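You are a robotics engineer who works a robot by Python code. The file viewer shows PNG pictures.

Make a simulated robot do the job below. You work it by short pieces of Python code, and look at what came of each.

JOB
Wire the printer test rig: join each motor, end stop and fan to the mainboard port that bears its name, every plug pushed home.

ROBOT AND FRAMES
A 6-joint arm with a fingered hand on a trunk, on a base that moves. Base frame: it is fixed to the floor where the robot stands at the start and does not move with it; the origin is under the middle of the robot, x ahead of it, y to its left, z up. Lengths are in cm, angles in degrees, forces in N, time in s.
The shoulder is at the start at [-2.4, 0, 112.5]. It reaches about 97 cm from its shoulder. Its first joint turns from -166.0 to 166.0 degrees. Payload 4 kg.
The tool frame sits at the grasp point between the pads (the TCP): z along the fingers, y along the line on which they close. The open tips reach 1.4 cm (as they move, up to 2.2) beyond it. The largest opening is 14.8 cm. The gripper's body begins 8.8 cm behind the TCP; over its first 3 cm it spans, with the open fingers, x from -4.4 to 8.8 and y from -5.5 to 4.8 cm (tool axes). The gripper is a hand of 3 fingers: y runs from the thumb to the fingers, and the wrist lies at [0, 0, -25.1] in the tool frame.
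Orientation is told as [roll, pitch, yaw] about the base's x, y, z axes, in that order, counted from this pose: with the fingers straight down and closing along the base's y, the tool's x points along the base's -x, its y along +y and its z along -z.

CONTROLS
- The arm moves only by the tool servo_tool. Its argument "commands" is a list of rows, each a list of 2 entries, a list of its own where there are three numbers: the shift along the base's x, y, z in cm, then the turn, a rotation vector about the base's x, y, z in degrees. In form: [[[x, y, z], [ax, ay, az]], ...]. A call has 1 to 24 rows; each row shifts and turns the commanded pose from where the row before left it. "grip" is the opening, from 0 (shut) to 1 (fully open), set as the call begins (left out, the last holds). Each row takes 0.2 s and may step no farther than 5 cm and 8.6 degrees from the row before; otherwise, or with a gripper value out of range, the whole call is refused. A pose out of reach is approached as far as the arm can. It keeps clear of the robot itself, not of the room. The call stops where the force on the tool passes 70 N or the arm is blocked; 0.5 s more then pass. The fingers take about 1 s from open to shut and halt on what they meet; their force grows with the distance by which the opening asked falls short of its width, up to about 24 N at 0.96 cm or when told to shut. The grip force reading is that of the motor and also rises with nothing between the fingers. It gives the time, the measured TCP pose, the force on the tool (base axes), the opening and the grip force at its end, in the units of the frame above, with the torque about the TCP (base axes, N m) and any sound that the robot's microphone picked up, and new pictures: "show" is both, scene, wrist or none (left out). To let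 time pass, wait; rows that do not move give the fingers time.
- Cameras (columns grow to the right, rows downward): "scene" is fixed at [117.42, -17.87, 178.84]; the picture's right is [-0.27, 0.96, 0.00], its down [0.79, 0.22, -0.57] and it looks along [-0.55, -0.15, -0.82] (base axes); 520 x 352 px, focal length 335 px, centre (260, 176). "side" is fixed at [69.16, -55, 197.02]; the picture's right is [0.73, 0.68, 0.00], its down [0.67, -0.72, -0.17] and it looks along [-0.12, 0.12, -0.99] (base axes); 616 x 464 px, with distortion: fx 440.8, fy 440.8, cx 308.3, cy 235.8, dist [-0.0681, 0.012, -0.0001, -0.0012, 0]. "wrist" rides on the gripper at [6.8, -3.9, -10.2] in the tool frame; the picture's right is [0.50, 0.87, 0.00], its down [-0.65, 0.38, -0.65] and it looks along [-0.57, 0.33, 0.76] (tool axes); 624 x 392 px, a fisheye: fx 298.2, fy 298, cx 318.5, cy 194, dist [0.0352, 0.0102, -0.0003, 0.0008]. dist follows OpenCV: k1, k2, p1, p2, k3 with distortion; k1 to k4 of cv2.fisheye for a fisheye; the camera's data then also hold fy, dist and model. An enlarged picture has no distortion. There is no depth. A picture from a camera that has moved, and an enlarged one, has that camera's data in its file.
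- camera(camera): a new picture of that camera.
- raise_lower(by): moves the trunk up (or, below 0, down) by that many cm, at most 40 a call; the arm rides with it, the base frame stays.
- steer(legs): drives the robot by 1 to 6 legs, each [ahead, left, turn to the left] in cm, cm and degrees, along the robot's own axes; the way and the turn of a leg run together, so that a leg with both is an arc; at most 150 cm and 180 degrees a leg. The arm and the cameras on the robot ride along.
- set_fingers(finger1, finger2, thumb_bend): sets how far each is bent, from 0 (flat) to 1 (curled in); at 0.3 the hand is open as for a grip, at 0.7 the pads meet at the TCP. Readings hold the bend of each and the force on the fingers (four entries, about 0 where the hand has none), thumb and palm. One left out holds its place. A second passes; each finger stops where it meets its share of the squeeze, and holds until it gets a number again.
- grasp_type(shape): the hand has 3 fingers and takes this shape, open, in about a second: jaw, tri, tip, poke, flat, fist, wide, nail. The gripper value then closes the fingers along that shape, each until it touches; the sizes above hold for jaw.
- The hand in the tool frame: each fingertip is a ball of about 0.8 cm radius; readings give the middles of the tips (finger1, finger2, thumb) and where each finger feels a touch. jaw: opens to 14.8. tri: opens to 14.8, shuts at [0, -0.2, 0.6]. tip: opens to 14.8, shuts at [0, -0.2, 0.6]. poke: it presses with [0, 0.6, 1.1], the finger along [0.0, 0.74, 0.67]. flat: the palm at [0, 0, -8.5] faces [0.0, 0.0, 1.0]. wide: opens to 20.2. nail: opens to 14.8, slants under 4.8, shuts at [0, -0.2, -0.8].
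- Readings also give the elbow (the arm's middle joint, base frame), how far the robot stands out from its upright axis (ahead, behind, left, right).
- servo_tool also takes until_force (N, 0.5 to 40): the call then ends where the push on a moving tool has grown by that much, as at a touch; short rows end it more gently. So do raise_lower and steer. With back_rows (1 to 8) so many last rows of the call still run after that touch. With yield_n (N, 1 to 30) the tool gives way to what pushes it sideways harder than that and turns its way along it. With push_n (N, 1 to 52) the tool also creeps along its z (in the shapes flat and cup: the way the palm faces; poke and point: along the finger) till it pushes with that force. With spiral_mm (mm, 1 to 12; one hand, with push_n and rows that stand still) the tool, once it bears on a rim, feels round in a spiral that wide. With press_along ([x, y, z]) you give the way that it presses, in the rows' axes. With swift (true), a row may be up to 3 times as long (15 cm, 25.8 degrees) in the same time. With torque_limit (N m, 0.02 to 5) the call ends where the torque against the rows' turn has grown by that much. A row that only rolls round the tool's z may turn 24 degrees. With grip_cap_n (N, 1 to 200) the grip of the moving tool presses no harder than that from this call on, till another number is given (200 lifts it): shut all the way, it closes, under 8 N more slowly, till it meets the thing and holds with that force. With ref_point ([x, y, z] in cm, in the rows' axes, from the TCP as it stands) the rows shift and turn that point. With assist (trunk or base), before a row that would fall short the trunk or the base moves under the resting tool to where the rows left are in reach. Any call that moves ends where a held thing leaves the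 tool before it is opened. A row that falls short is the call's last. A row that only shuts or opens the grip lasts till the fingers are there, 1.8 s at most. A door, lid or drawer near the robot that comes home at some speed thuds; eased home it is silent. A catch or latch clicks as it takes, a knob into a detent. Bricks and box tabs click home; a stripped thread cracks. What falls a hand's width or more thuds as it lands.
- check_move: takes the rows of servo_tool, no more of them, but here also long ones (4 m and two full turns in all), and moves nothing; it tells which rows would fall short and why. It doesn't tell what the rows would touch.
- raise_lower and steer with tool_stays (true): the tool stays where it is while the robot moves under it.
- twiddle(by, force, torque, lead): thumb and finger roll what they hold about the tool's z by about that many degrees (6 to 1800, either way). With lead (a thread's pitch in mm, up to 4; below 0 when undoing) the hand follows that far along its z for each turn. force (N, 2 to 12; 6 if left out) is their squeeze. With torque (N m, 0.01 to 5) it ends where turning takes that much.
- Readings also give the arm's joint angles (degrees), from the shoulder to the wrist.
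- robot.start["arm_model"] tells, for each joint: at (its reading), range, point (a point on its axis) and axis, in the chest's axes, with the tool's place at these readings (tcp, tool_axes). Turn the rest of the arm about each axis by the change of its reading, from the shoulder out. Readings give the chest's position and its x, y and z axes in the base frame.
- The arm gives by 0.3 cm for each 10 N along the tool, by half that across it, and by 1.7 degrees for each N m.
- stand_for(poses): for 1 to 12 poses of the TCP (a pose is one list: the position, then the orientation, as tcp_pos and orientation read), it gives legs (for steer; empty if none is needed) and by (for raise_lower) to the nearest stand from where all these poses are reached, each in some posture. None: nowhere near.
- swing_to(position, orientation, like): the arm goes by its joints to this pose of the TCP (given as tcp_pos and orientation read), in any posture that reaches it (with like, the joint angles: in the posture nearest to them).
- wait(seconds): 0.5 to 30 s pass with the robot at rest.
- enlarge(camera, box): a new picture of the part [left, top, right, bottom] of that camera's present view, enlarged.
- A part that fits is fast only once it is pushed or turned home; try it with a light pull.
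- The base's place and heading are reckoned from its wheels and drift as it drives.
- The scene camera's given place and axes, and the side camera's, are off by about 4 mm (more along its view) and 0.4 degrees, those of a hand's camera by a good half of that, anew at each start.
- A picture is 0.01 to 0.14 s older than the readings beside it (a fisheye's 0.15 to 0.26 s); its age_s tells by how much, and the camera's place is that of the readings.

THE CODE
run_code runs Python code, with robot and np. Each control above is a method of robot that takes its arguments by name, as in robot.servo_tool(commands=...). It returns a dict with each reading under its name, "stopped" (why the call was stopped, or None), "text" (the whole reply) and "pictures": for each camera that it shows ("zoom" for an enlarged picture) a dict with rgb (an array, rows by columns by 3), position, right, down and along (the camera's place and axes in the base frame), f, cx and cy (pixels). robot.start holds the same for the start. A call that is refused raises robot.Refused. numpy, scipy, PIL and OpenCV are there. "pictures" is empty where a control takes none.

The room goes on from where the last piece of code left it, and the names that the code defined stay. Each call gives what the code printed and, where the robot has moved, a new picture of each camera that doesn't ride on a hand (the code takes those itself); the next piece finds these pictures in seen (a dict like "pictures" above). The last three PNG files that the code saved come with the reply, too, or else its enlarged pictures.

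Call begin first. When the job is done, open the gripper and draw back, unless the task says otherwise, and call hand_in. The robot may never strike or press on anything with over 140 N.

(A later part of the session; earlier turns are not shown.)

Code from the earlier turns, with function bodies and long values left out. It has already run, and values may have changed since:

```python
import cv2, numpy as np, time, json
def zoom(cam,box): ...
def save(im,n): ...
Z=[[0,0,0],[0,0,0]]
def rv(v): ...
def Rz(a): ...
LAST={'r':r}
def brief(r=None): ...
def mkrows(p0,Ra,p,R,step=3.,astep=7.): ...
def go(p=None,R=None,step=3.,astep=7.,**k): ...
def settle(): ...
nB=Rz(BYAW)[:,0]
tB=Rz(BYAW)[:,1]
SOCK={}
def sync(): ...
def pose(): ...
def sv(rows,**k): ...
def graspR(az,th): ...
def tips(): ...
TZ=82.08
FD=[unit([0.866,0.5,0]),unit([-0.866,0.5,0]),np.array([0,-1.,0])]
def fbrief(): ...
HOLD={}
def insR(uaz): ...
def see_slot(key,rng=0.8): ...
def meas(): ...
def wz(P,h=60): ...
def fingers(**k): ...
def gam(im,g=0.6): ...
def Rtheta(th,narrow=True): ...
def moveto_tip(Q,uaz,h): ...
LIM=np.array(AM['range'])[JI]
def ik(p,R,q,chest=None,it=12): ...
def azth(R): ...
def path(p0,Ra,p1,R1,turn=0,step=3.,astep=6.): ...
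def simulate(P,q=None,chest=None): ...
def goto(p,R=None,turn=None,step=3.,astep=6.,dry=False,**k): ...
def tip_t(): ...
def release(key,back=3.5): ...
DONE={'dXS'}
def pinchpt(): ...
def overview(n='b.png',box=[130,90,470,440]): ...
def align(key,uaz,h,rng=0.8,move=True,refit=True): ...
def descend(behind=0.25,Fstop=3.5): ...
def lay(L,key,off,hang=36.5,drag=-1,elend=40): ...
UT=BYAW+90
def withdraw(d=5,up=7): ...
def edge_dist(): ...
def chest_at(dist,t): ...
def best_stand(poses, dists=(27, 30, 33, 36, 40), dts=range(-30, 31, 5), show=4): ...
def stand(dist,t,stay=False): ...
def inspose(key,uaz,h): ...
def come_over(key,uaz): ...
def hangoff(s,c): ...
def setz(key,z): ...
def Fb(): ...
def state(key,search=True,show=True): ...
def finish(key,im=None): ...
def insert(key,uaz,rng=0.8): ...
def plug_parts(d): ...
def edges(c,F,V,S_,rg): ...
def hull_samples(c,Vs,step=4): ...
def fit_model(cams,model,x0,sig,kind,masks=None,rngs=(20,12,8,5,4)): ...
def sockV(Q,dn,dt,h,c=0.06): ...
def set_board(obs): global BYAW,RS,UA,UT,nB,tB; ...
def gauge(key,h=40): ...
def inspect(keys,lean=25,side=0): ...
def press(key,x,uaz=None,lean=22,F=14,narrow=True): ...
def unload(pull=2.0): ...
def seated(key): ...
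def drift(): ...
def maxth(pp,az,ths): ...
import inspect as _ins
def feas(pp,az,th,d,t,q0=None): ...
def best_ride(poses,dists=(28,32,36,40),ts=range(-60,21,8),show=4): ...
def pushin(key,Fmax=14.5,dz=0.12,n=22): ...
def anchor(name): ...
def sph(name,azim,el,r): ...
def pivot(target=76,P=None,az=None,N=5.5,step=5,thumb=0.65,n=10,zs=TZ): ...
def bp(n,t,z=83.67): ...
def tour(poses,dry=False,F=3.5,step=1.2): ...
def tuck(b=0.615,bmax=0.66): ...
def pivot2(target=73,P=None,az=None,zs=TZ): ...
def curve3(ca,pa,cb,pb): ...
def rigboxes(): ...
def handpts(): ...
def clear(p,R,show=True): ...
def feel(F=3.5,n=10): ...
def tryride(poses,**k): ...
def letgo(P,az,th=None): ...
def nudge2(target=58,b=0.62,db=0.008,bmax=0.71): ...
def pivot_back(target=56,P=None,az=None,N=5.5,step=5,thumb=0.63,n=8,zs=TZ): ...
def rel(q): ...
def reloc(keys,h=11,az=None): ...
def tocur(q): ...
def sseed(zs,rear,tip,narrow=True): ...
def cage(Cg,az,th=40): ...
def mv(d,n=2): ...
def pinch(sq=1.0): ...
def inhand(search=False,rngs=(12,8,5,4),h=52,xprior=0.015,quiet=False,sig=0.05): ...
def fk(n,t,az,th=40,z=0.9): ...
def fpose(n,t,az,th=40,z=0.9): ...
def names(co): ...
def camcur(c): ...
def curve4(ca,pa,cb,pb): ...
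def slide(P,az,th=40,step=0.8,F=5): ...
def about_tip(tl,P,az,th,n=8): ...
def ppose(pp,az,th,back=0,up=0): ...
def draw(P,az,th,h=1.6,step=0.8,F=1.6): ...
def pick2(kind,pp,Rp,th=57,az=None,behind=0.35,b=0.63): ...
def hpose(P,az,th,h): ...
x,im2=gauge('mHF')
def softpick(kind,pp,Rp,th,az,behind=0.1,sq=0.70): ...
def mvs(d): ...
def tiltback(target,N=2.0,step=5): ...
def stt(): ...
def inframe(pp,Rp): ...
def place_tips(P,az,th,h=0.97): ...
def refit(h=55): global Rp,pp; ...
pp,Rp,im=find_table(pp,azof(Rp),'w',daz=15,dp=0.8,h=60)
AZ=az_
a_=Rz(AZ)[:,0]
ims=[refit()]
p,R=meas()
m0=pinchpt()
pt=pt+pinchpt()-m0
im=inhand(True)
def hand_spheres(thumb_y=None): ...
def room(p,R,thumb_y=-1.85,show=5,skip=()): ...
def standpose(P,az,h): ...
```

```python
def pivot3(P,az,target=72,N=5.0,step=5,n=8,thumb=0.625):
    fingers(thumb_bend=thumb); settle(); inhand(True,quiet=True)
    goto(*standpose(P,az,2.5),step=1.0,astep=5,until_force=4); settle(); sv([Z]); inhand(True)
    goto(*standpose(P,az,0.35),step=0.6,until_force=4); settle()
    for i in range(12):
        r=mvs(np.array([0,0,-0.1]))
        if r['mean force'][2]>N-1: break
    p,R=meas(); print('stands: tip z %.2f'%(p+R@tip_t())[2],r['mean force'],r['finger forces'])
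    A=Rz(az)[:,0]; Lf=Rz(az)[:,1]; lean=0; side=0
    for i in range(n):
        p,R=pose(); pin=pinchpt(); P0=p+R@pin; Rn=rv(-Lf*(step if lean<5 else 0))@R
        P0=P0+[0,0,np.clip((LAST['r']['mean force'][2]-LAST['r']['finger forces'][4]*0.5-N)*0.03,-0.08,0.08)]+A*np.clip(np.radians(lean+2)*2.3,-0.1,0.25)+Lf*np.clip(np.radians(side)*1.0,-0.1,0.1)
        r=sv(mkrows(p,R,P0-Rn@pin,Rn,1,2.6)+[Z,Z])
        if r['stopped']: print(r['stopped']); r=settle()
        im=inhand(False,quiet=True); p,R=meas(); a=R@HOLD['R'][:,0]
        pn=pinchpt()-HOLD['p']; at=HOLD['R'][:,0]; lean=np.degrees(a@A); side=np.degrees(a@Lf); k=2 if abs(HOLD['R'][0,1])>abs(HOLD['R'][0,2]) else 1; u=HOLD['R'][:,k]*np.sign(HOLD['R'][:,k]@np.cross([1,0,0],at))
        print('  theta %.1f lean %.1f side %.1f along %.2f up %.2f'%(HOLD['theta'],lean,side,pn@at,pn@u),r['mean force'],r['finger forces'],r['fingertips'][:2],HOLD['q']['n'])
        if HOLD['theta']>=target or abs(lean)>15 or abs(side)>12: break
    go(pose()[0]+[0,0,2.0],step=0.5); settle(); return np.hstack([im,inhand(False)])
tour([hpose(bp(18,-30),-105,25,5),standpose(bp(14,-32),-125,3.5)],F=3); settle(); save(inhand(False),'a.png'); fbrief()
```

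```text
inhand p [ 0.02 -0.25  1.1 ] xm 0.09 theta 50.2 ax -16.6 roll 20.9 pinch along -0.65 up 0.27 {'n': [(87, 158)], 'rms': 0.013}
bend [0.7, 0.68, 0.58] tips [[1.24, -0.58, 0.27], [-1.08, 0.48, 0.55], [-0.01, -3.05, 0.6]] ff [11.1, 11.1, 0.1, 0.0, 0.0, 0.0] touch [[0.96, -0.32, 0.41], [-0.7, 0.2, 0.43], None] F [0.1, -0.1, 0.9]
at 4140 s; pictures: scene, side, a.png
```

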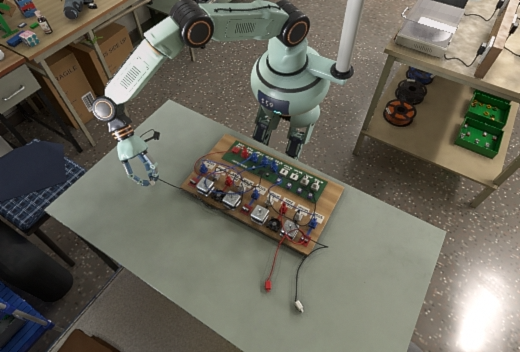

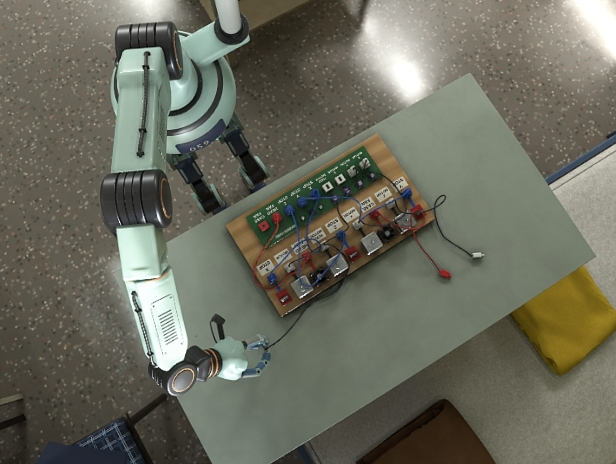

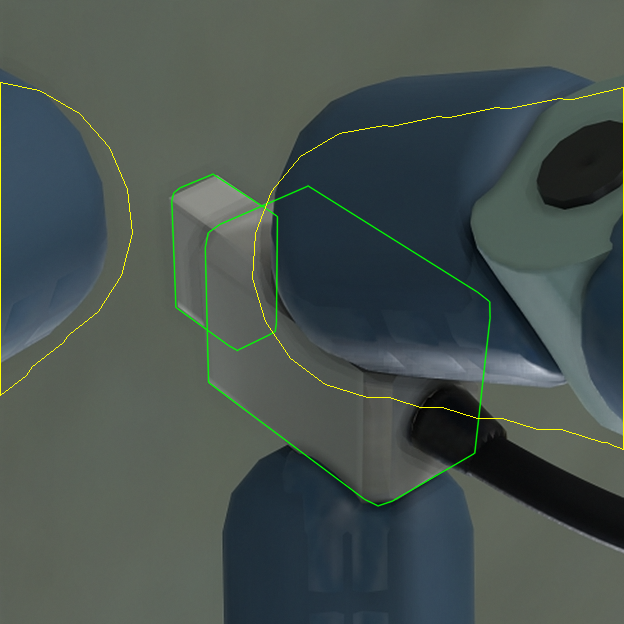

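```python
exec(_ins.getsource(pivot3).replace('inhand(True,quiet=True)','inhand(False,quiet=True)').replace('inhand(True)','inhand(False)'))
save(pivot3(bp(14,-32),-125,target=70,thumb=0.615),'a.png'); fbrief()
```

```text
inhand p [ 0.01 -0.25  1.1 ] xm 0.11 theta 49.9 ax -17.1 roll 18.4 pinch along -0.64 up 0.28 {'n': [(68, 158)], 'rms': 0.013}
stands: tip z 81.87 [-0.94, 0.09, 4.07] [11.3, 11.3, 0.0, 0.1, 1.8, 0.0]
  theta 56.2 lean -1.0 side 1.4 along -0.65 up 0.30 [0.38, 0.51, 3.36] [11.1, 11.4, 0.1, 0.0, 0.5, 0.1] [[1.37, -0.5, 0.33], [-1.04, 0.6, 0.51]] [(86, 151)]
  theta 59.9 lean 0.3 side 1.7 along -0.64 up 0.31 [0.44, 0.41, 3.58] [11.3, 11.4, 0.0, 0.0, 0.0, 0.0] [[1.37, -0.5, 0.33], [-1.04, 0.6, 0.51]] [(82, 148)]
  theta 64.3 lean 0.8 side 2.1 along -0.61 up 0.30 [0.3, 0.71, 4.58] [11.4, 11.6, 0.0, 0.0, 0.0, 0.0] [[1.41, -0.52, 0.34], [-1.05, 0.65, 0.55]] [(81, 146)]
  theta 65.6 lean 2.7 side -1.2 along -0.56 up 0.35 [0.38, 1.68, 3.88] [11.4, 11.3, 0.0, 0.1, 0.1, 0.0] [[1.41, -0.52, 0.34], [-1.05, 0.65, 0.55]] [(77, 149)]
  theta 72.3 lean 0.9 side -0.8 along -0.60 up 0.33 [0.41, 1.79, 5.07] [12.0, 11.6, 0.0, 0.1, 0.0, 0.1] [[1.41, -0.52, 0.34], [-1.01, 0.75, 0.5]] [(58, 146)]
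inhand p [0.08 0.   1.12] xm 0.10 theta 59.6 ax -13.8 roll 23.5 pinch along -0.65 up 0.29 {'n': [(80, 151)], 'rms': 0.013}
bend [0.7, 0.68, 0.61] tips [[1.25, -0.5, 0.27], [-1.07, 0.66, 0.51], [-0.04, -2.41, 0.56]] ff [11.7, 11.5, 0.0, 0.0, 0.1, 0.0] touch [[0.9, -0.36, 0.48], [-0.64, 0.4, 0.4], None] F [0.4, 0.1, -0.2]
at 4158 s; pictures: scene, side, a.png
```

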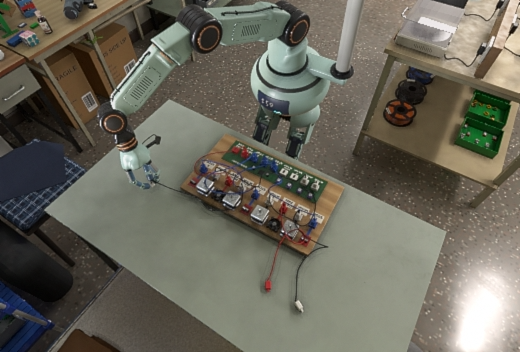

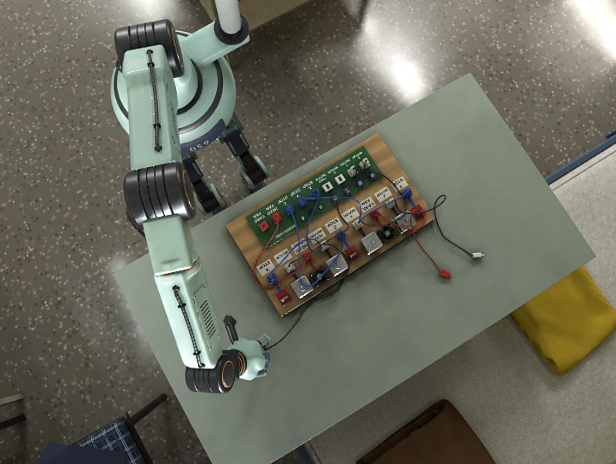

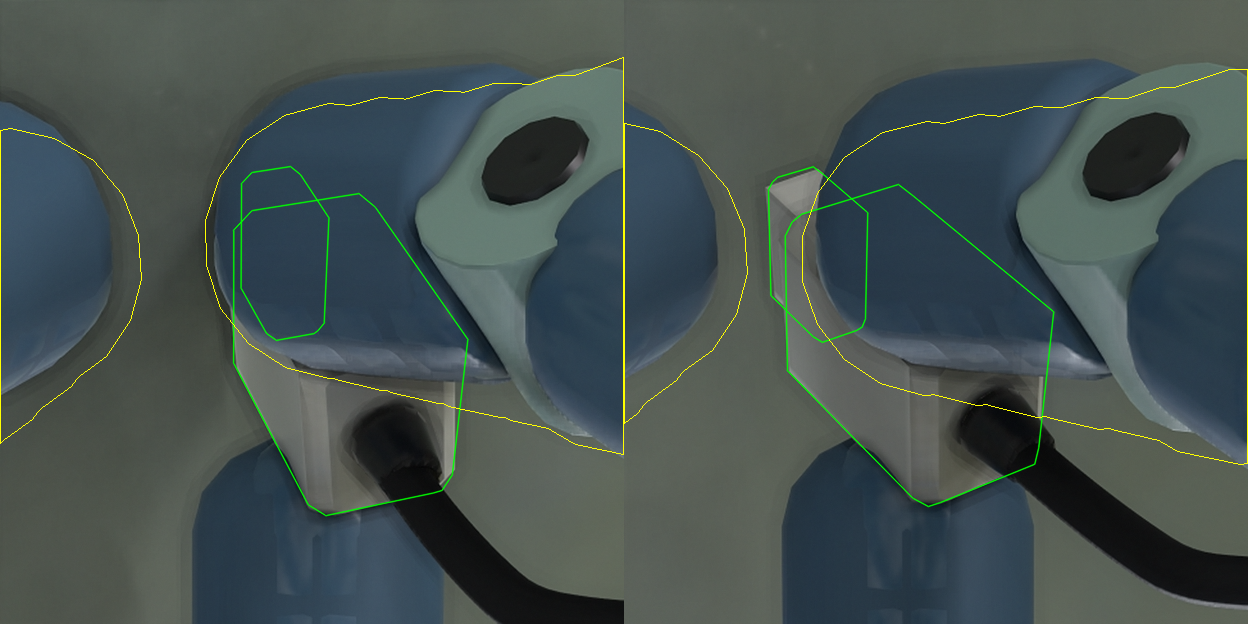

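```python
room(*inspose('mFM',UT,-0.8),show=5)
def upose(P,az): R=insR(az); return (P-R@HOLD['p'],R)
way=[upose(sph('FM',-85,20,28),-130),upose(sph('FM',-75,45,23),-160),upose(sph('FM',-40,70,20),-205),upose(sph('FM',100,75,19),-250),upose(sph('FM',126,50,20),-288)]
tour(way,dry=True); print(tryride(way+[inspose('mFM',UT,9),inspose('mFM',UT,-1)],dists=(28,32,36),ts=range(-44,-5,6)))
```

```text
[(0.15, 'f2 tip', 'sockmFM'), (0.42, 'f2 d', 'sockmZM'), (0.5, 'f2 pip', 'mYM'), (0.51, 'f2 tip', 'sockmZM'), (0.87, 'f1 tip', 'sockmFM')]
[ 62. -70.  99.] [ 24.  41.   0.  76.  41.  64. -85.] 51 5 0.002
[ 64. -60. 105.] [ 11.  19.   0. 102.  45.  37. -54.] 45 7 0.0
[ 65. -48. 108.] [-17.  11.   0. 109. -37.  26.  81.] 36 25 0.001
[ 59. -38. 107.] [-37.  19.   0. 101. -43.  63. 140.] 32 12 0.0
[ 53. -33. 104.] [-41.  27.   0.  93. -28.  81. 171.] 1 5 0.0
none
None
at 4158 s; pictures: none, as the robot has not moved
```

```python
tour(way[:2],F=2.5); settle(); i0=inhand(False); save(zoom('scene',[160,110,290,240])['rgb'],'c.png'); overview('b.png',[230,170,420,330]); save(i0,'a.png')
p,R=pose()
for d_,t_ in ((32,-20),(36,-20),(32,-10),(36,-10),(40,-10),(34,0)):
    q=np.array(LAST['r']['joint angles'],float); d0,t0=edge_dist(); ok=True
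    for s in (0.33,0.66,1): q,e=ik(p,R,q,chest_at(d0+(d_-d0)*s,t0+(t_-t0)*s)); ok&=e<0.01
    a=(p,R); out=[]
    for b in way[2:]+[inspose('mFM',UT,9),inspose('mFM',UT,-1)]:
        q,m,j,e=simulate(path(*a,*b,0,3,6),q,chest_at(d_,t_)); a=b; out.append((round(m),round(j),round(e,3)))
    print(d_,t_,ok,out,q.round(0))
```

```text
inhand p [ 0.07 -0.03  1.1 ] xm 0.12 theta 57.3 ax -15.0 roll 21.7 pinch along -0.63 up 0.28 {'n': [(72, 150)], 'rms': 0.014}
32 -20 True [(46, 20, np.float64(0.001)), (41, 18, np.float64(0.0)), (13, 6, np.float64(0.0)), (4, 3, np.float64(0.0)), (-5, 3, np.float64(0.0))] [-26.  38.   0. 107. -44.  55. 177.]
36 -20 True [(54, 18, np.float64(0.0)), (49, 16, np.float64(0.0)), (17, 6, np.float64(0.0)), (8, 3, np.float64(0.0)), (0, 3, np.float64(0.0))] [-24.  41.   0.  98. -43.  58. 172.]
32 -10 True [(50, 16, np.float64(0.0)), (40, 18, np.float64(0.0)), (21, 6, np.float64(0.0)), (9, 4, np.float64(0.0)), (-3, 3, np.float64(0.0))] [-14.  35.   0. 113. -52.  49. 175.]
36 -10 True [(53, 15, np.float64(0.0)), (48, 16, np.float64(0.0)), (24, 6, np.float64(0.0)), (13, 4, np.float64(0.0)), (3, 3, np.float64(0.0))] [-13.  38.   0. 105. -49.  51. 169.]
40 -10 False [(-56, 11, np.float64(0.001)), (-67, 5, np.float64(0.0)), (-67, 4, np.float64(0.0)), (-74, 4, np.float64(0.0)), (-74, 3, np.float64(0.0))] [-13. 122.   0. -72. -45. 122. 104.]
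34 0 False [(-61, 15, np.float64(0.001)), (-79, 5, np.float64(0.0)), (-81, 4, np.float64(0.0)), (-89, 4, np.float64(0.0)), (-89, 3, np.float64(0.0))] [ -2. 129.   0. -87. -44. 122.  92.]
at 4169 s; pictures: scene, side, c.png, b.png, a.png
```

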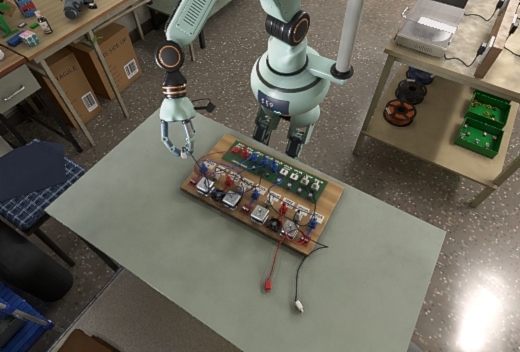

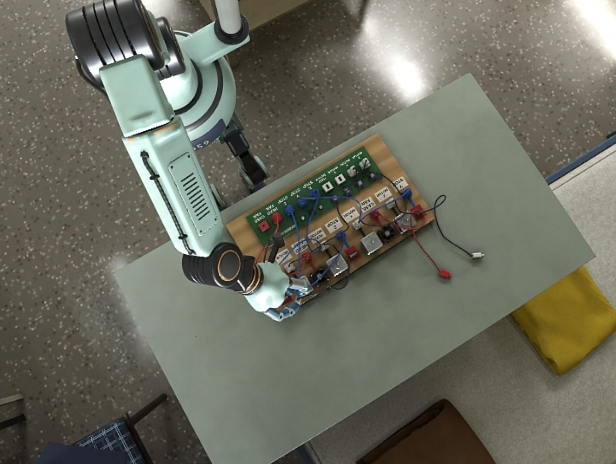

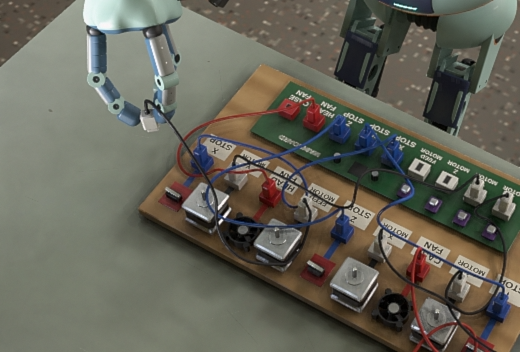

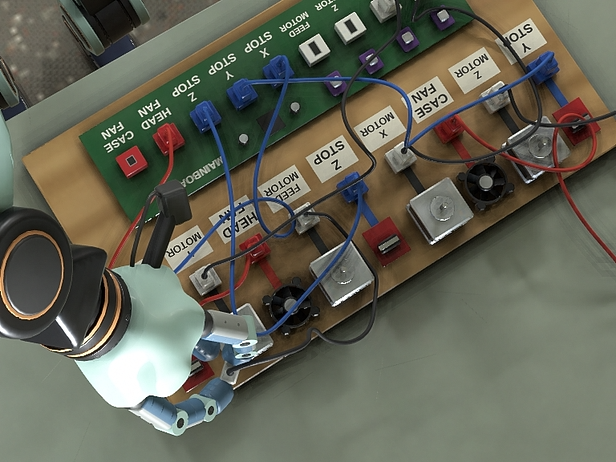

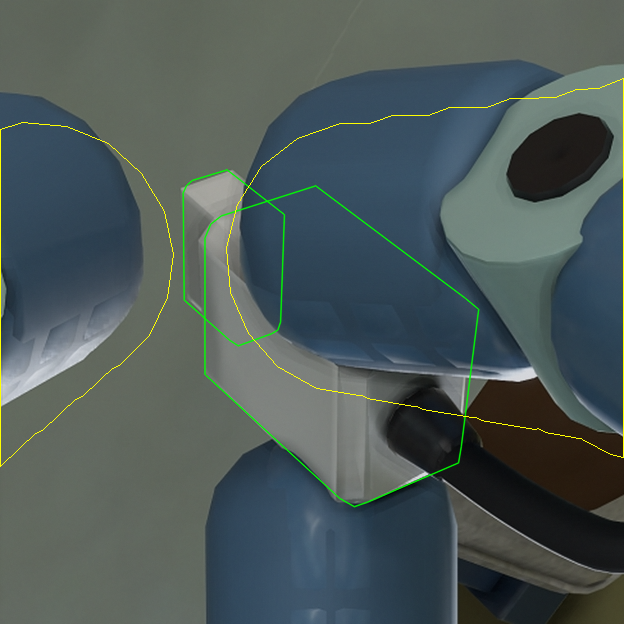

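```python
for d_ in (34,38,42,46):
    out=[]
    for t_ in (-15,-8,0,8,15,20):
        q,e=ik(*inspose('mFM',UT,-1),np.array([-13.,38,0,105,-49,51,169]),chest_at(d_,t_)); out.append('%d:%s'%(t_,q[[3,4,5,6]].round(0) if e<0.01 else 'x'))
    print(d_,' '.join(out))
print(LIM)
```

```text
34 -15:[106. -47.  53. 173.] -8:[110. -52.  49. 171.] 0:[111. -58.  44. 168.] 8:[109. -62.  40. 162.] 15:[105. -63.  37. 156.] 20:[101. -63.  35. 150.]
38 -15:[ 98. -45.  56. 168.] -8:[101. -49.  52. 166.] 0:[102. -53.  47. 162.] 8:[101. -56.  43. 156.] 15:[ 97. -57.  40. 150.] 20:[ 93. -56.  38. 144.]
42 -15:[ 88. -43.  60. 163.] -8:[ 92. -46.  55. 160.] 0:[ 93. -50.  50. 156.] 8:[ 91. -52.  46. 150.] 15:[ 87. -52.  44. 144.] 20:[ 83. -51.  42. 138.]
46 -15:[ 78. -41.  64. 158.] -8:[ 81. -44.  59. 155.] 0:[ 83. -46.  54. 151.] 8:[ 81. -48.  51. 145.] 15:[ 77. -47.  48. 138.] 20:[ 72. -46.  47. 132.]
[[-164.  164.]
 [ -84.  118.]
 [   2.  147.]
 [-164.  164.]
 [-115.  115.]
 [-172.  172.]]
at 4169 s; pictures: none, as the robot has not moved
```

```python
stand(32,-26,True); sync(); tour(way[2:3],F=2.5); stand(35,-8,True); sync(); tour(way[3:4],F=2.5); stand(40,6,True); sync(); settle(); brief()
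i0=inhand(False); save(zoom('scene',[180,110,340,260])['rgb'],'c.png'); overview('b.png',[250,140,440,320]); save(i0,'a.png')
```

```text
base [8.61, -29.62, -18.8] None
stand [ 31.2 -26.1]
base [9.14, -11.57, -18.8] None
stand [35.6 -8.6]
base [9.11, 3.95, -18.9] None
stand [39.9  6.3]
t 4191.2 p [59.27, -38.38, 107.09] o [30.5, 13.9, 174.9] F [0.0, 0.1, 0.0] T [-0.03, 0.0, 0.04] w 0.81 ff 11.5 q [13.6, 27.8, 0.0, 83.3, -31.2, 39.7, 87.5]   []
inhand p [ 0.07 -0.07  1.08] xm 0.14 theta 56.6 ax -15.3 roll 22.2 pinch along -0.64 up 0.24 {'n': [(89, 151)], 'rms': 0.013}
at 4191 s; pictures: scene, side, c.png, b.png, a.png
```

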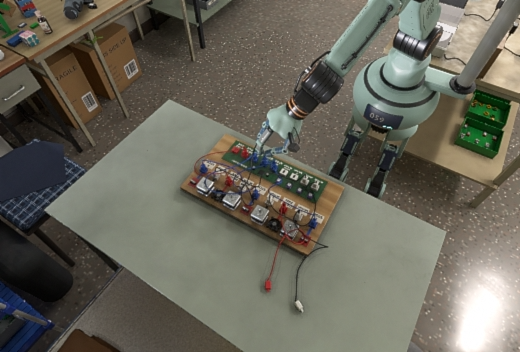

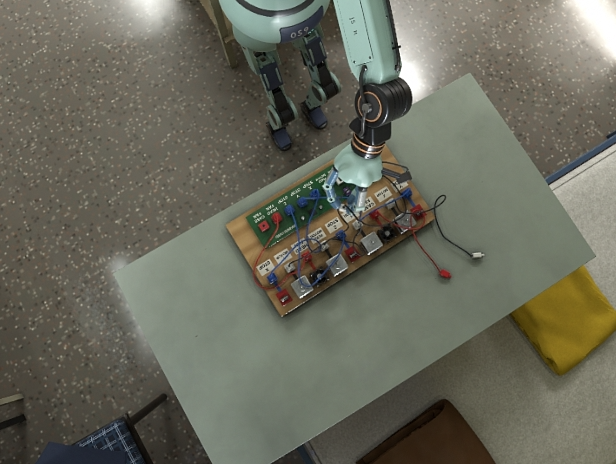

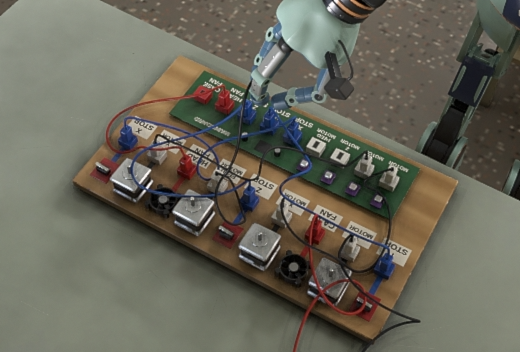

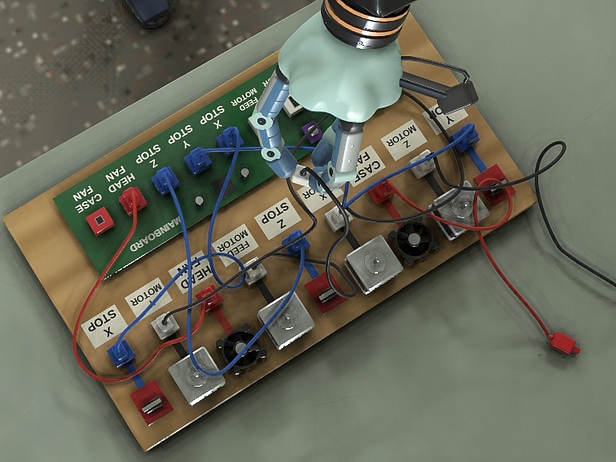

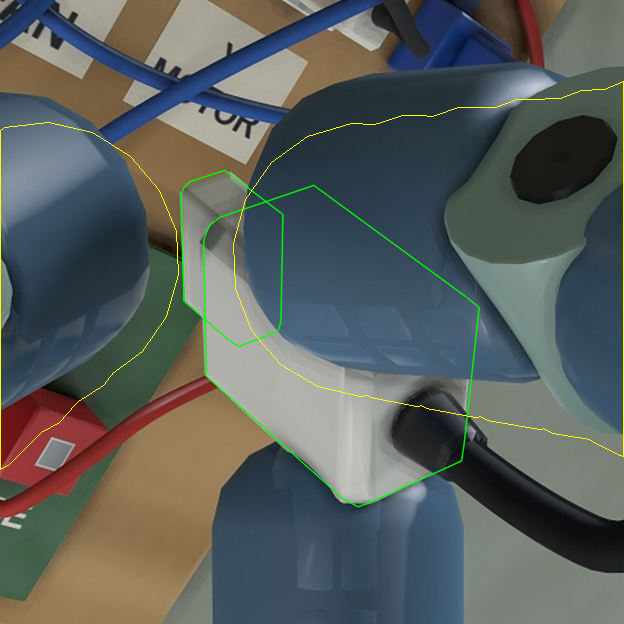

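```python
tour([upose(sph('FM',126,45,21),-288)],F=2.5); tour([inspose('mFM',UT,6.5)],F=2.5,step=1.0); settle(); brief()
im=align('mFM',UT,4.5,rng=1.6,move=False); save(im,'a.png'); save(gam(wz(SOCK['mFM'],130)['rgb'],0.8),'c.png'); room(*inspose('mFM',UT,-0.8),show=5)
```

```text
t 4200.8 p [51.43, -30.77, 95.3] o [33.4, 15.6, 138.4] F [-0.8, -0.1, -0.1] T [-0.01, -0.01, -0.01] w 0.81 ff 11.6 q [4.6, 34.0, 0.0, 96.0, -48.5, 51.3, 147.3]   []
inhand p [ 0.07 -0.08  1.06] xm 0.13 theta 56.4 ax -15.4 roll 21.1 pinch along -0.60 up 0.25 {'n': [(89, 153)], 'rms': 0.012}
slot [ 51.09 -32.11  85.8 ] 0.98 moved [-0.14 -0.86] tip-slot n,t,z [-0.11  0.76  6.59] axis [ 0.  0. -1.]
[(0.0, 'f2 tip', 'sockmFM'), (0.25, 'f2 d', 'sockmZM'), (0.25, 'f2 pip', 'mYM'), (0.55, 'f2 tip', 'sockmZM'), (0.78, 'f2 dip', 'sockmZM')]
at 4201 s; pictures: scene, side, a.png, c.png
```

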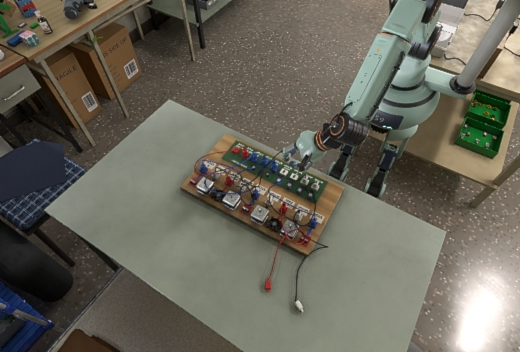

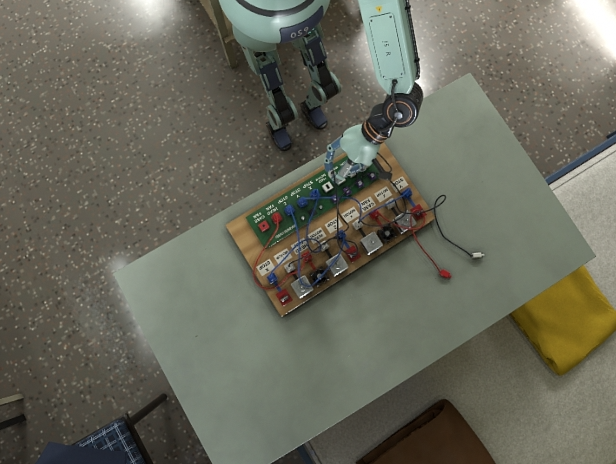

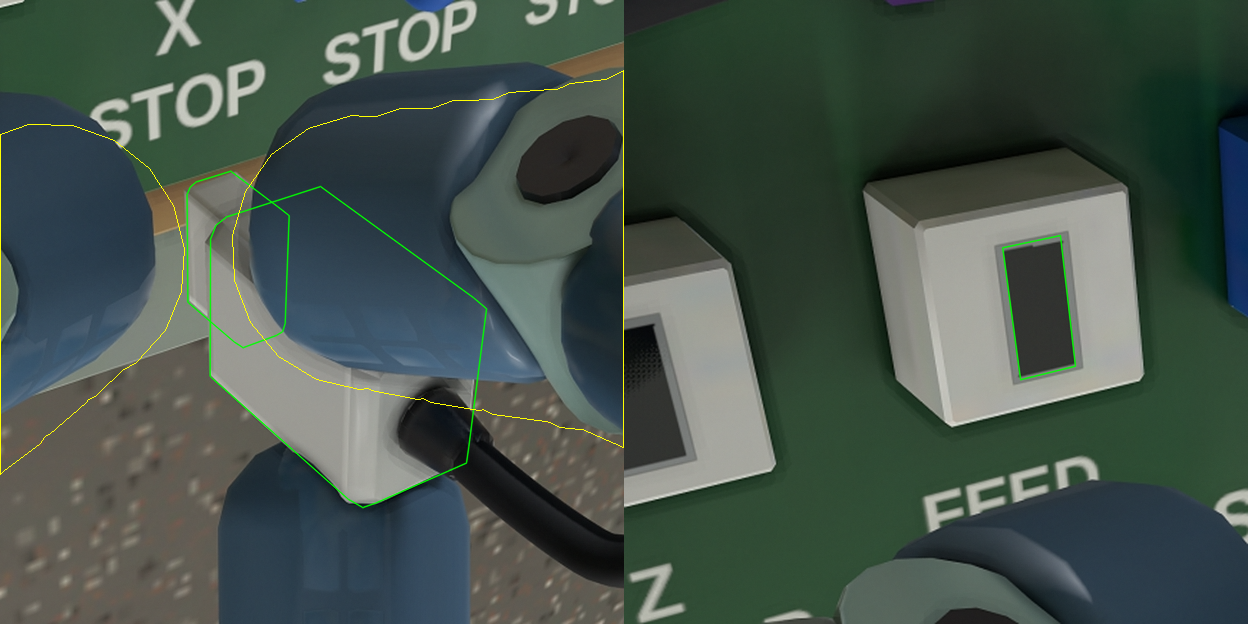

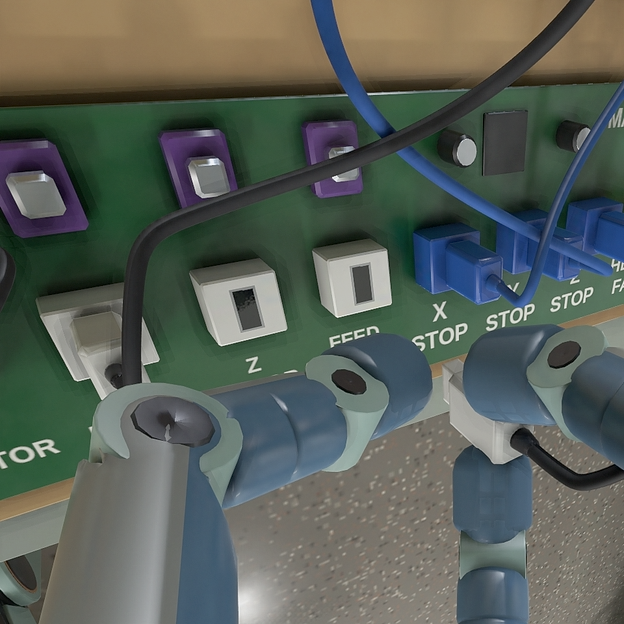

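```python
moveto_tip(SOCK['mFM'],UT,4.5); im1=align('mFM',UT,2.4); print(Fb()); im2=align('mFM',UT,1.2); print(Fb()); fbrief()
for y in (-1.9,-2.05,-2.2,-2.35): print(y,end=' '); room(*inspose('mFM',UT,-0.85),thumb_y=y,show=4)
save(np.hstack([im2,gam(wz(SOCK['mFM'],100)['rgb'],0.8)]),'a.png')
```

```text
inhand p [ 0.07 -0.09  1.05] xm 0.12 theta 56.2 ax -14.6 roll 22.8 pinch along -0.60 up 0.24 {'n': [(86, 152)], 'rms': 0.014}
slot [ 51.16 -32.14  85.8 ] 0.81 moved [ 0.07 -0.03] tip-slot n,t,z [-0.1   0.04  4.51] axis [ 0.01 -0.   -1.  ]
[ 0.14 -0.2  -0.14]
inhand p [ 0.06 -0.08  1.07] xm 0.12 theta 56.7 ax -15.1 roll 22.1 pinch along -0.61 up 0.25 {'n': [(85, 151)], 'rms': 0.012}
slot [ 51.14 -32.07  85.8 ] 0.48 moved [-0.01  0.06] tip-slot n,t,z [ 0.09 -0.07  2.37] axis [-0.01 -0.   -1.  ]
Traceback (most recent call last):
  File "code362", line 1, in <module>
    moveto_tip(SOCK['mFM'],UT,4.5); im1=align('mFM',UT,2.4); print(Fb()); im2=align('mFM',UT,1.2); print(Fb()); fbrief()
                                                                              ~~~~~^^^^^^^^^^^^^^
  File "code68", line 11, in align
    if sc<0.6: save(im,'a.png'); raise Halt('slot not seen')
                                 ^^^^^^^^^^^^^^^^^^^^^^^^^^^
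Halt: slot not seen
at 4205 s; pictures: scene, side, a.png
```

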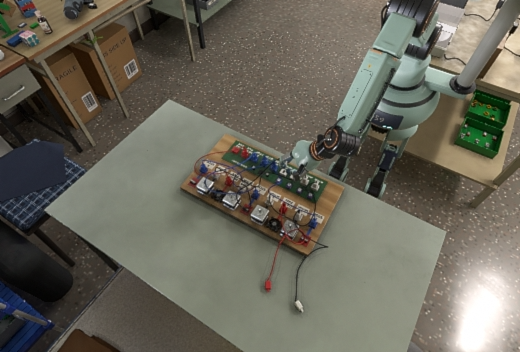

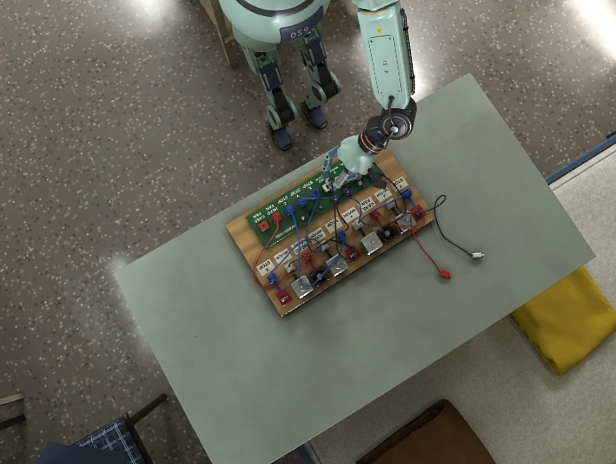

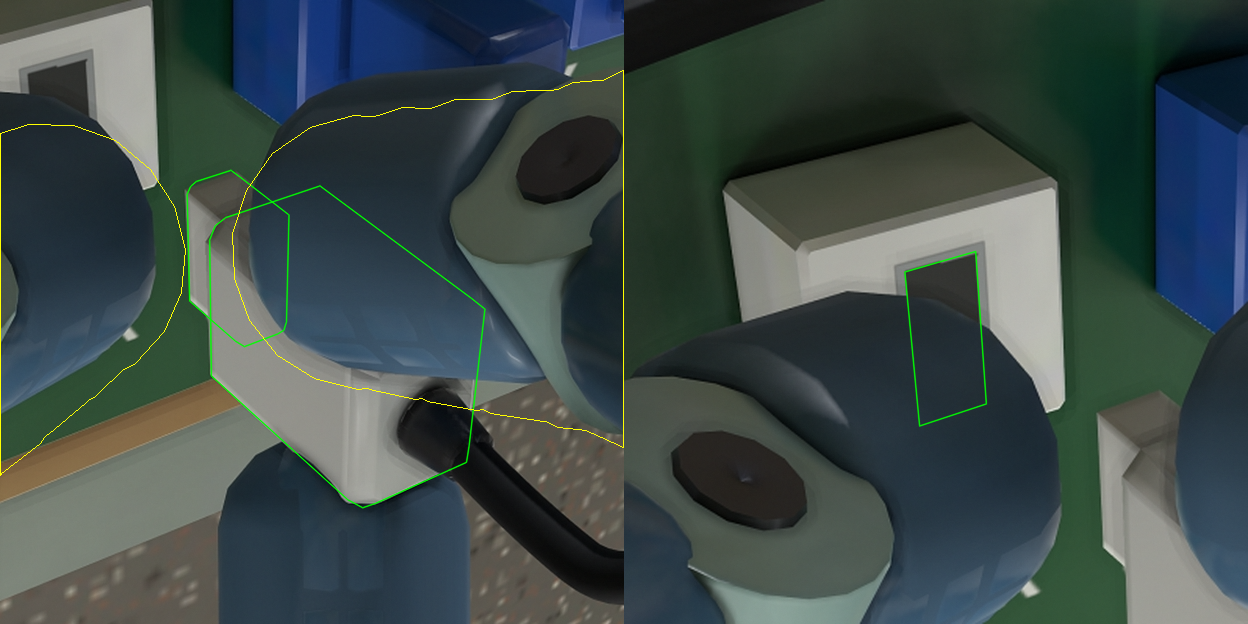

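```python
d=np.array([51.13,-32.09,SOCK['mFM'][2]])-SOCK['mFM']
for k in SOCK: SOCK[k]=SOCK[k]+d
moveto_tip(SOCK['mFM'],UT,1.0); print(Fb()); im,tilt,e=state('mFM',search=False); moveto_tip(SOCK['mFM'],UT,0.4); im,tilt,e=state('mFM',search=False); fbrief()
for y in (-1.9,-2.05,-2.2,-2.35): print(y,end=' '); room(*inspose('mFM',UT,-0.85),thumb_y=y,show=4)
Q,sc,im2=see_slot('mFM',0.3); print(Q-SOCK['mFM'],sc); save(np.hstack([im,im2]),'a.png'); save(gam(wz(SOCK['mFM'],120)['rgb'],0.8),'c.png')
```

```text
[-0.09  0.05  0.2 ]
  tilt n,t [-0. -0.] tip [-0.06  0.04  1.02] pinch along -0.62 up 0.26 F [-0.09  0.05  0.2 ] [(81, 152)]
  tilt n,t [ 0. -0.] tip [-0.   -0.    0.49] pinch along -0.62 up 0.26 F [ 0.49 -0.08  0.35] [(82, 152)]
bend [0.7, 0.68, 0.61] tips [[1.26, -0.56, 0.3], [-1.07, 0.66, 0.51], [-0.04, -2.41, 0.56]] ff [11.6, 11.5, 0.1, 0.0, 0.1, 0.0] touch [[0.78, -0.23, 0.52], [-0.6, 0.37, 0.37], None] F [-0.2, 0.2, 0.5]
-1.9 [(-0.02, 'f2 tip', 'sockmFM'), (0.2, 'f2 d', 'sockmZM'), (0.51, 'f2 pip', 'mYM'), (0.51, 'f2 tip', 'sockmZM')]
-2.05 [(0.02, 'f2 tip', 'sockmFM'), (0.14, 'f2 d', 'sockmZM'), (0.38, 'f2 tip', 'sockmZM'), (0.54, 'f2 pip', 'mYM')]
-2.2 [(0.08, 'f2 d', 'sockmZM'), (0.08, 'f2 tip', 'sockmFM'), (0.25, 'f2 tip', 'sockmZM'), (0.57, 'f2 pip', 'mYM')]
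-2.35 [(0.04, 'f2 d', 'sockmZM'), (0.13, 'f2 tip', 'sockmZM'), (0.15, 'f2 tip', 'sockmFM'), (0.61, 'f2 pip', 'mYM')]
[0.03 0.21 0.  ] 0.5689994692802429
at 4207 s; pictures: scene, side, a.png, c.png
```

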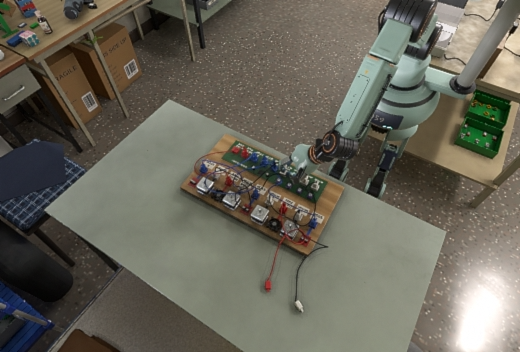

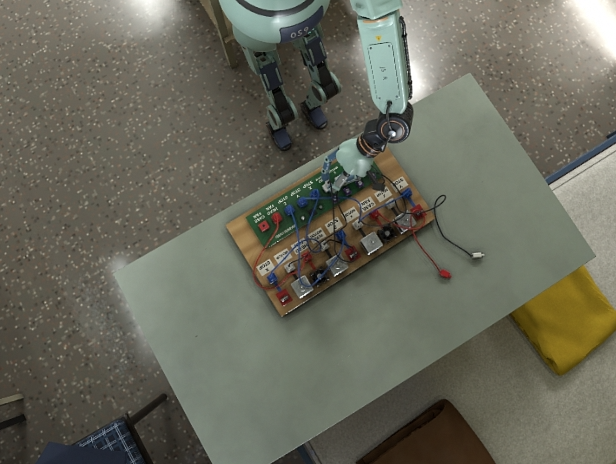

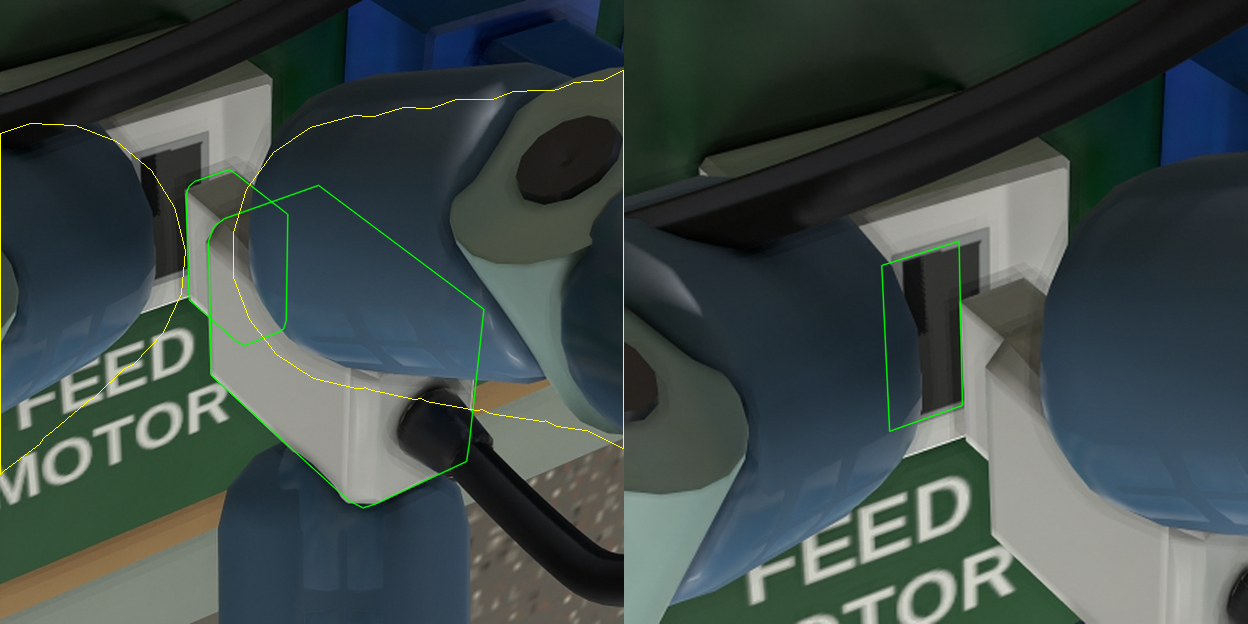

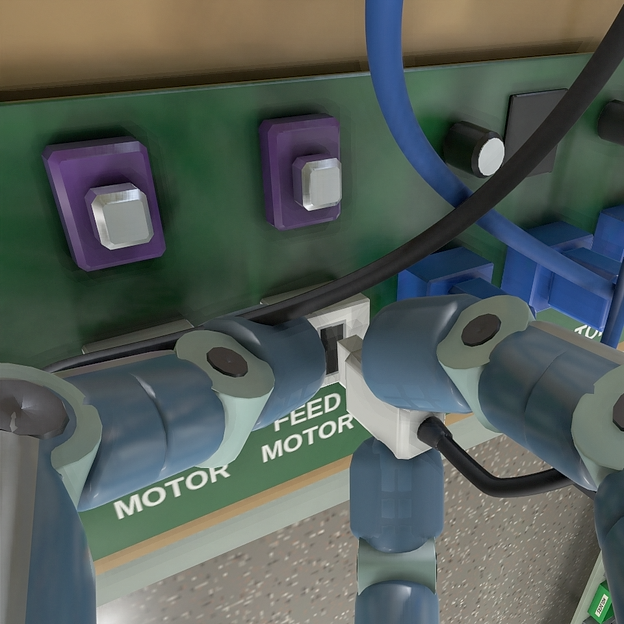

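```python
def repush(F=12):
    log=[]
    for i in range(12):
        f=Fb(); r=mvs(np.clip(0.02*(f[0]*nB+f[1]*tB),-0.04,0.04)+[0,0,-0.12]); log.append('%.1f'%Fb()[2])
        if Fb()[2]-min(r['finger forces'][4],5)>F: break
    print('repush',' '.join(log))
    for i in range(12):
        if Fb()[2]<3: break
        mvs(np.array([0,0,0.15]))
    sync()
def finish(key,im=None):
    snap=pushin(key)
    im2=gam(wz(SOCK[key]+[0,0,0.5],40)['rgb'],0.8)
    if snap and unload(): repush(); im3=release(key); DONE.add(key); print('seated',key,len(DONE))
    else:
        for i in range(15):
            if Fb()[2]<4: break
            mvs(np.array([0,0,0.12]))
        im3=state(key,search=False)[0]; print('NOT seated')
    o=np.hstack([im2,im3]); save(o if im is None else cv2.resize(np.hstack([im,o]),None,fx=0.7,fy=0.7,interpolation=cv2.INTER_AREA),'a.png')
fingers(thumb_bend=0.622); settle(); im,tilt,e=state('mFM',search=False); fbrief()
if abs(tilt).max()<4 and np.linalg.norm(e[:2])<0.13: finish('mFM')
else: save(im,'a.png')
```

```text
tilt n,t [ 0. -1.] tip [-0.    0.01  0.49] pinch along -0.62 up 0.28 F [ 0.13  0.08 -0.03] [(63, 152)]
bend [0.7, 0.68, 0.62] tips [[1.26, -0.56, 0.3], [-1.07, 0.66, 0.51], [-0.05, -2.2, 0.62]] ff [11.7, 11.6, 0.1, 0.0, 0.0, 0.1] touch [[0.81, -0.29, 0.42], [-0.64, 0.41, 0.36], None] F [0.1, 0.6, 0.4]
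0.27:0.1(0.4,0.3) 0.11:0.4(0.2,0.1) -0.04:0.3(0.1,-0.1) -0.06:-0.1(0.1,-0.0) -0.10:1.1(-0.3,0.1) -0.39:2.7(0.2,0.6) -0.44:4.6(-0.8,0.3) -0.35:5.0(-0.4,0.1) -0.43:6.5(-0.0,0.6)[-10,-5 d-0.26] -0.32:8.3(-1.5,0.7)[-9,-2 d-0.29] -0.37:10.0(-1.2,0.1)[-9,-1 d-0.33] -0.39:11.7(-2.0,1.0)[-8,-1 d-0.32] -0.38:13.4(-0.9,1.0)[-11,0 d-0.34] -0.46:13.0(-1.2,0.4)T5[-1,7 d-0.50] -0.59:16.1(0.1,0.9)T6[-2,7 d-0.52] -0.61:17.1(-0.3,0.2)T6[-5,5 d-0.55] -0.66:19.7(0.0,0.4)T8[-4,5 d-0.64]
  tilt n,t [2. 7.] tip [-0.23 -0.16 -0.6 ] pinch along -0.63 up 0.27 F [-1.23 -1.61  1.13] [(70, 148)]
NOT seated
at 4228 s; pictures: scene, side, a.png
```

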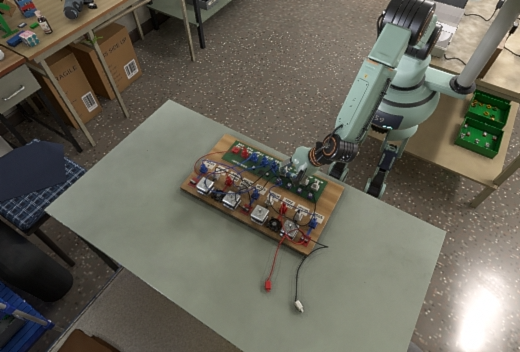

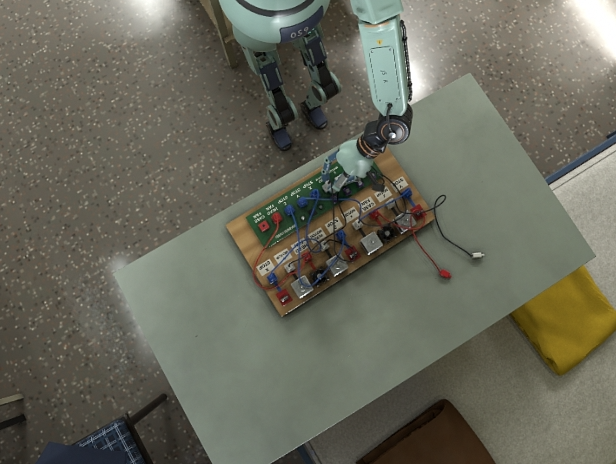

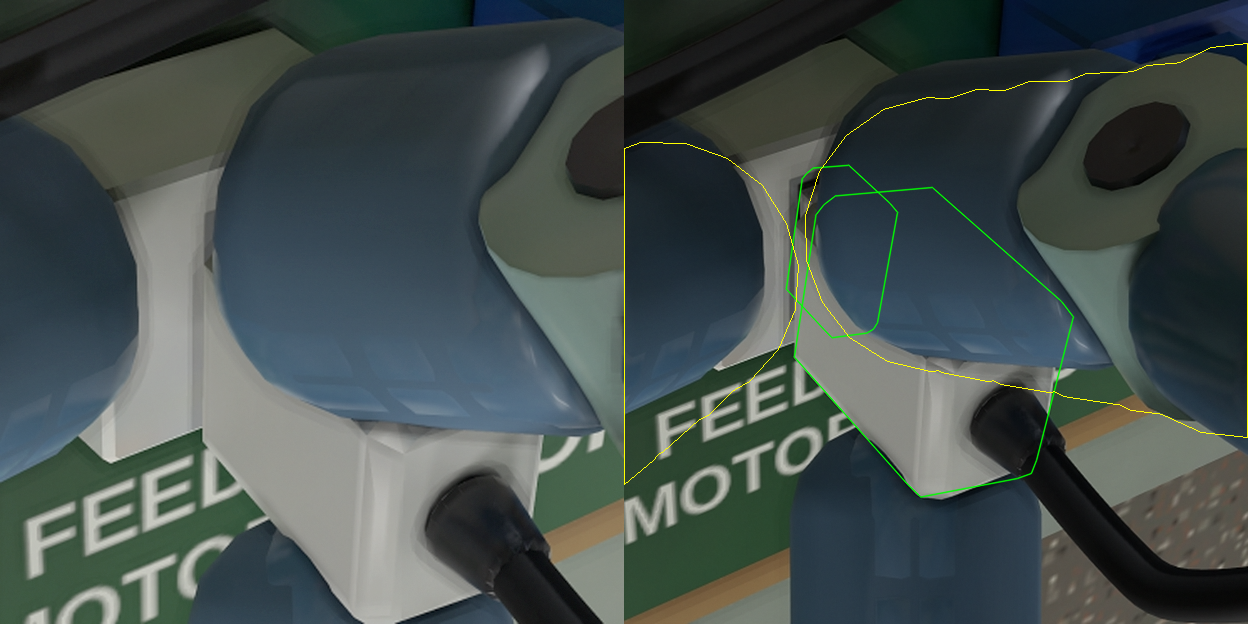

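```python
f=Fb(); mvs(np.clip(0.03*(f[0]*nB+f[1]*tB),-0.06,0.06)); print(Fb()); sync()
fingers(finger1=0.655,finger2=0.655); fbrief(); fingers(finger1=0.635,finger2=0.635); fingers(finger1=0.618,finger2=0.618); fbrief(); sync()
R=pose()[1]; go(pose()[0]-R[:,2]*1.5+[0,0,0.3],step=0.6); go(pose()[0]-R[:,2]*2.0,step=0.8); fingers(thumb_bend=0.57); settle(); x,im=gauge('mFM'); save(im,'a.png')
```

```text
[-0.18  0.23 -0.6 ]
bend [0.65, 0.65, 0.62] tips [[1.7, 0.77, 0.63], [-1.67, 0.85, 0.63], [-0.03, -2.19, 0.51]] ff [1.1, 0.2, 0.0, 0.0, 0.1, 0.0] touch [[0.97, 0.83, 0.62], None, None] F [1.2, 0.2, 0.2]
bend [0.61, 0.61, 0.62] tips [[2.14, 1.21, 0.63], [-2.21, 1.18, 0.55], [-0.03, -2.19, 0.51]] ff [0.0, 0.1, 0.1, 0.0, 0.0, 0.1] touch None F [0.0, 1.0, 0.3]
mFM gap 0.05 tilt -6.3 -8.6 shift [-0.01 -0.07 -0.13] [(236, 362)] 0.012
at 4236 s; pictures: scene, side, a.png
```

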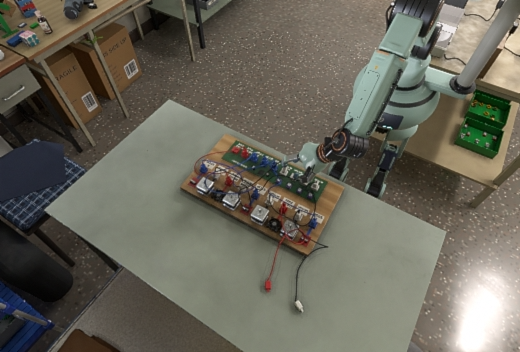

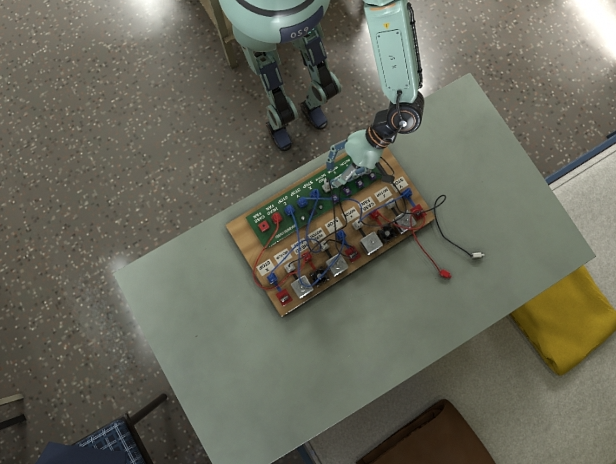

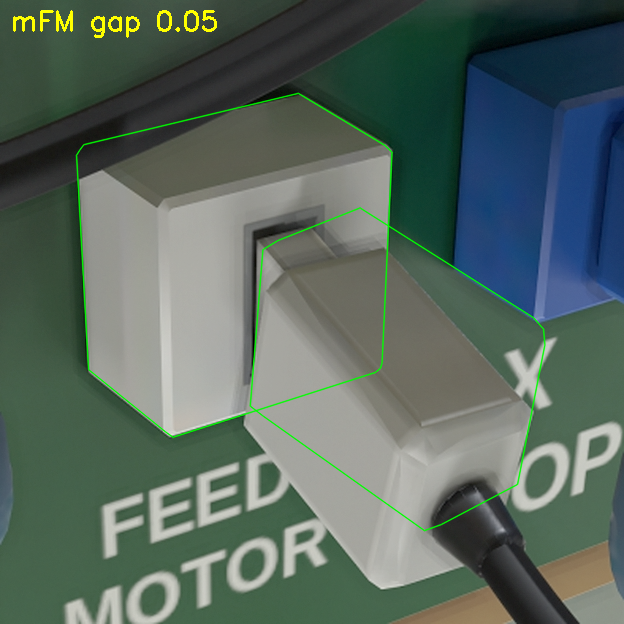

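```python
q=SOCK['mFM']+[x[0],x[1],0]; R=graspR(UT,-18); Pn=np.array([0,0.4,0.55]); tg=q+[0,0,1.62+0.42]-R@Pn
fingers(finger1=0.616,finger2=0.616,thumb_bend=0.625); room(tg-[0,0,0.7],R,thumb_y=-1.9)
print(goto(tg-R[:,2]*3.2,R,dry=True)); goto(tg-R[:,2]*3.2,R,step=0.8,astep=3,until_force=3); settle(); i0=gam(wz(q+[0,0,0.8],45)['rgb'],0.8)
goto(tg,R,step=0.5,astep=3,until_force=3); settle(); print(Fb(),[(rel(x_),round(x_[2],2)) for x_ in tips()]); i1=gam(wz(q+[0,0,0.8],55)['rgb'],0.8); save(np.hstack([i0,i1]),'a.png')
```

```text
[(0.06, 'f2 pip', 'mYM'), (0.13, 'f2 tip', 'sockmZM'), (0.31, 'f2 tip', 'sockmFM'), (0.48, 'f2 d', 'sockmZM'), (0.64, 'f2 m', 'mYM')]
[(0, [12.0, 35.0, 0.0, 94.0, -24.0, 42.0, 95.0], 26, 8, np.float64(0.0))]
[-0.41 -0.03  0.08] [(array([-10.4,   2.9]), np.float64(87.96)), (array([-14.8,   3. ]), np.float64(88.04)), (array([-12.6,   6.3]), np.float64(86.82))]
at 4243 s; pictures: scene, side, a.png
```

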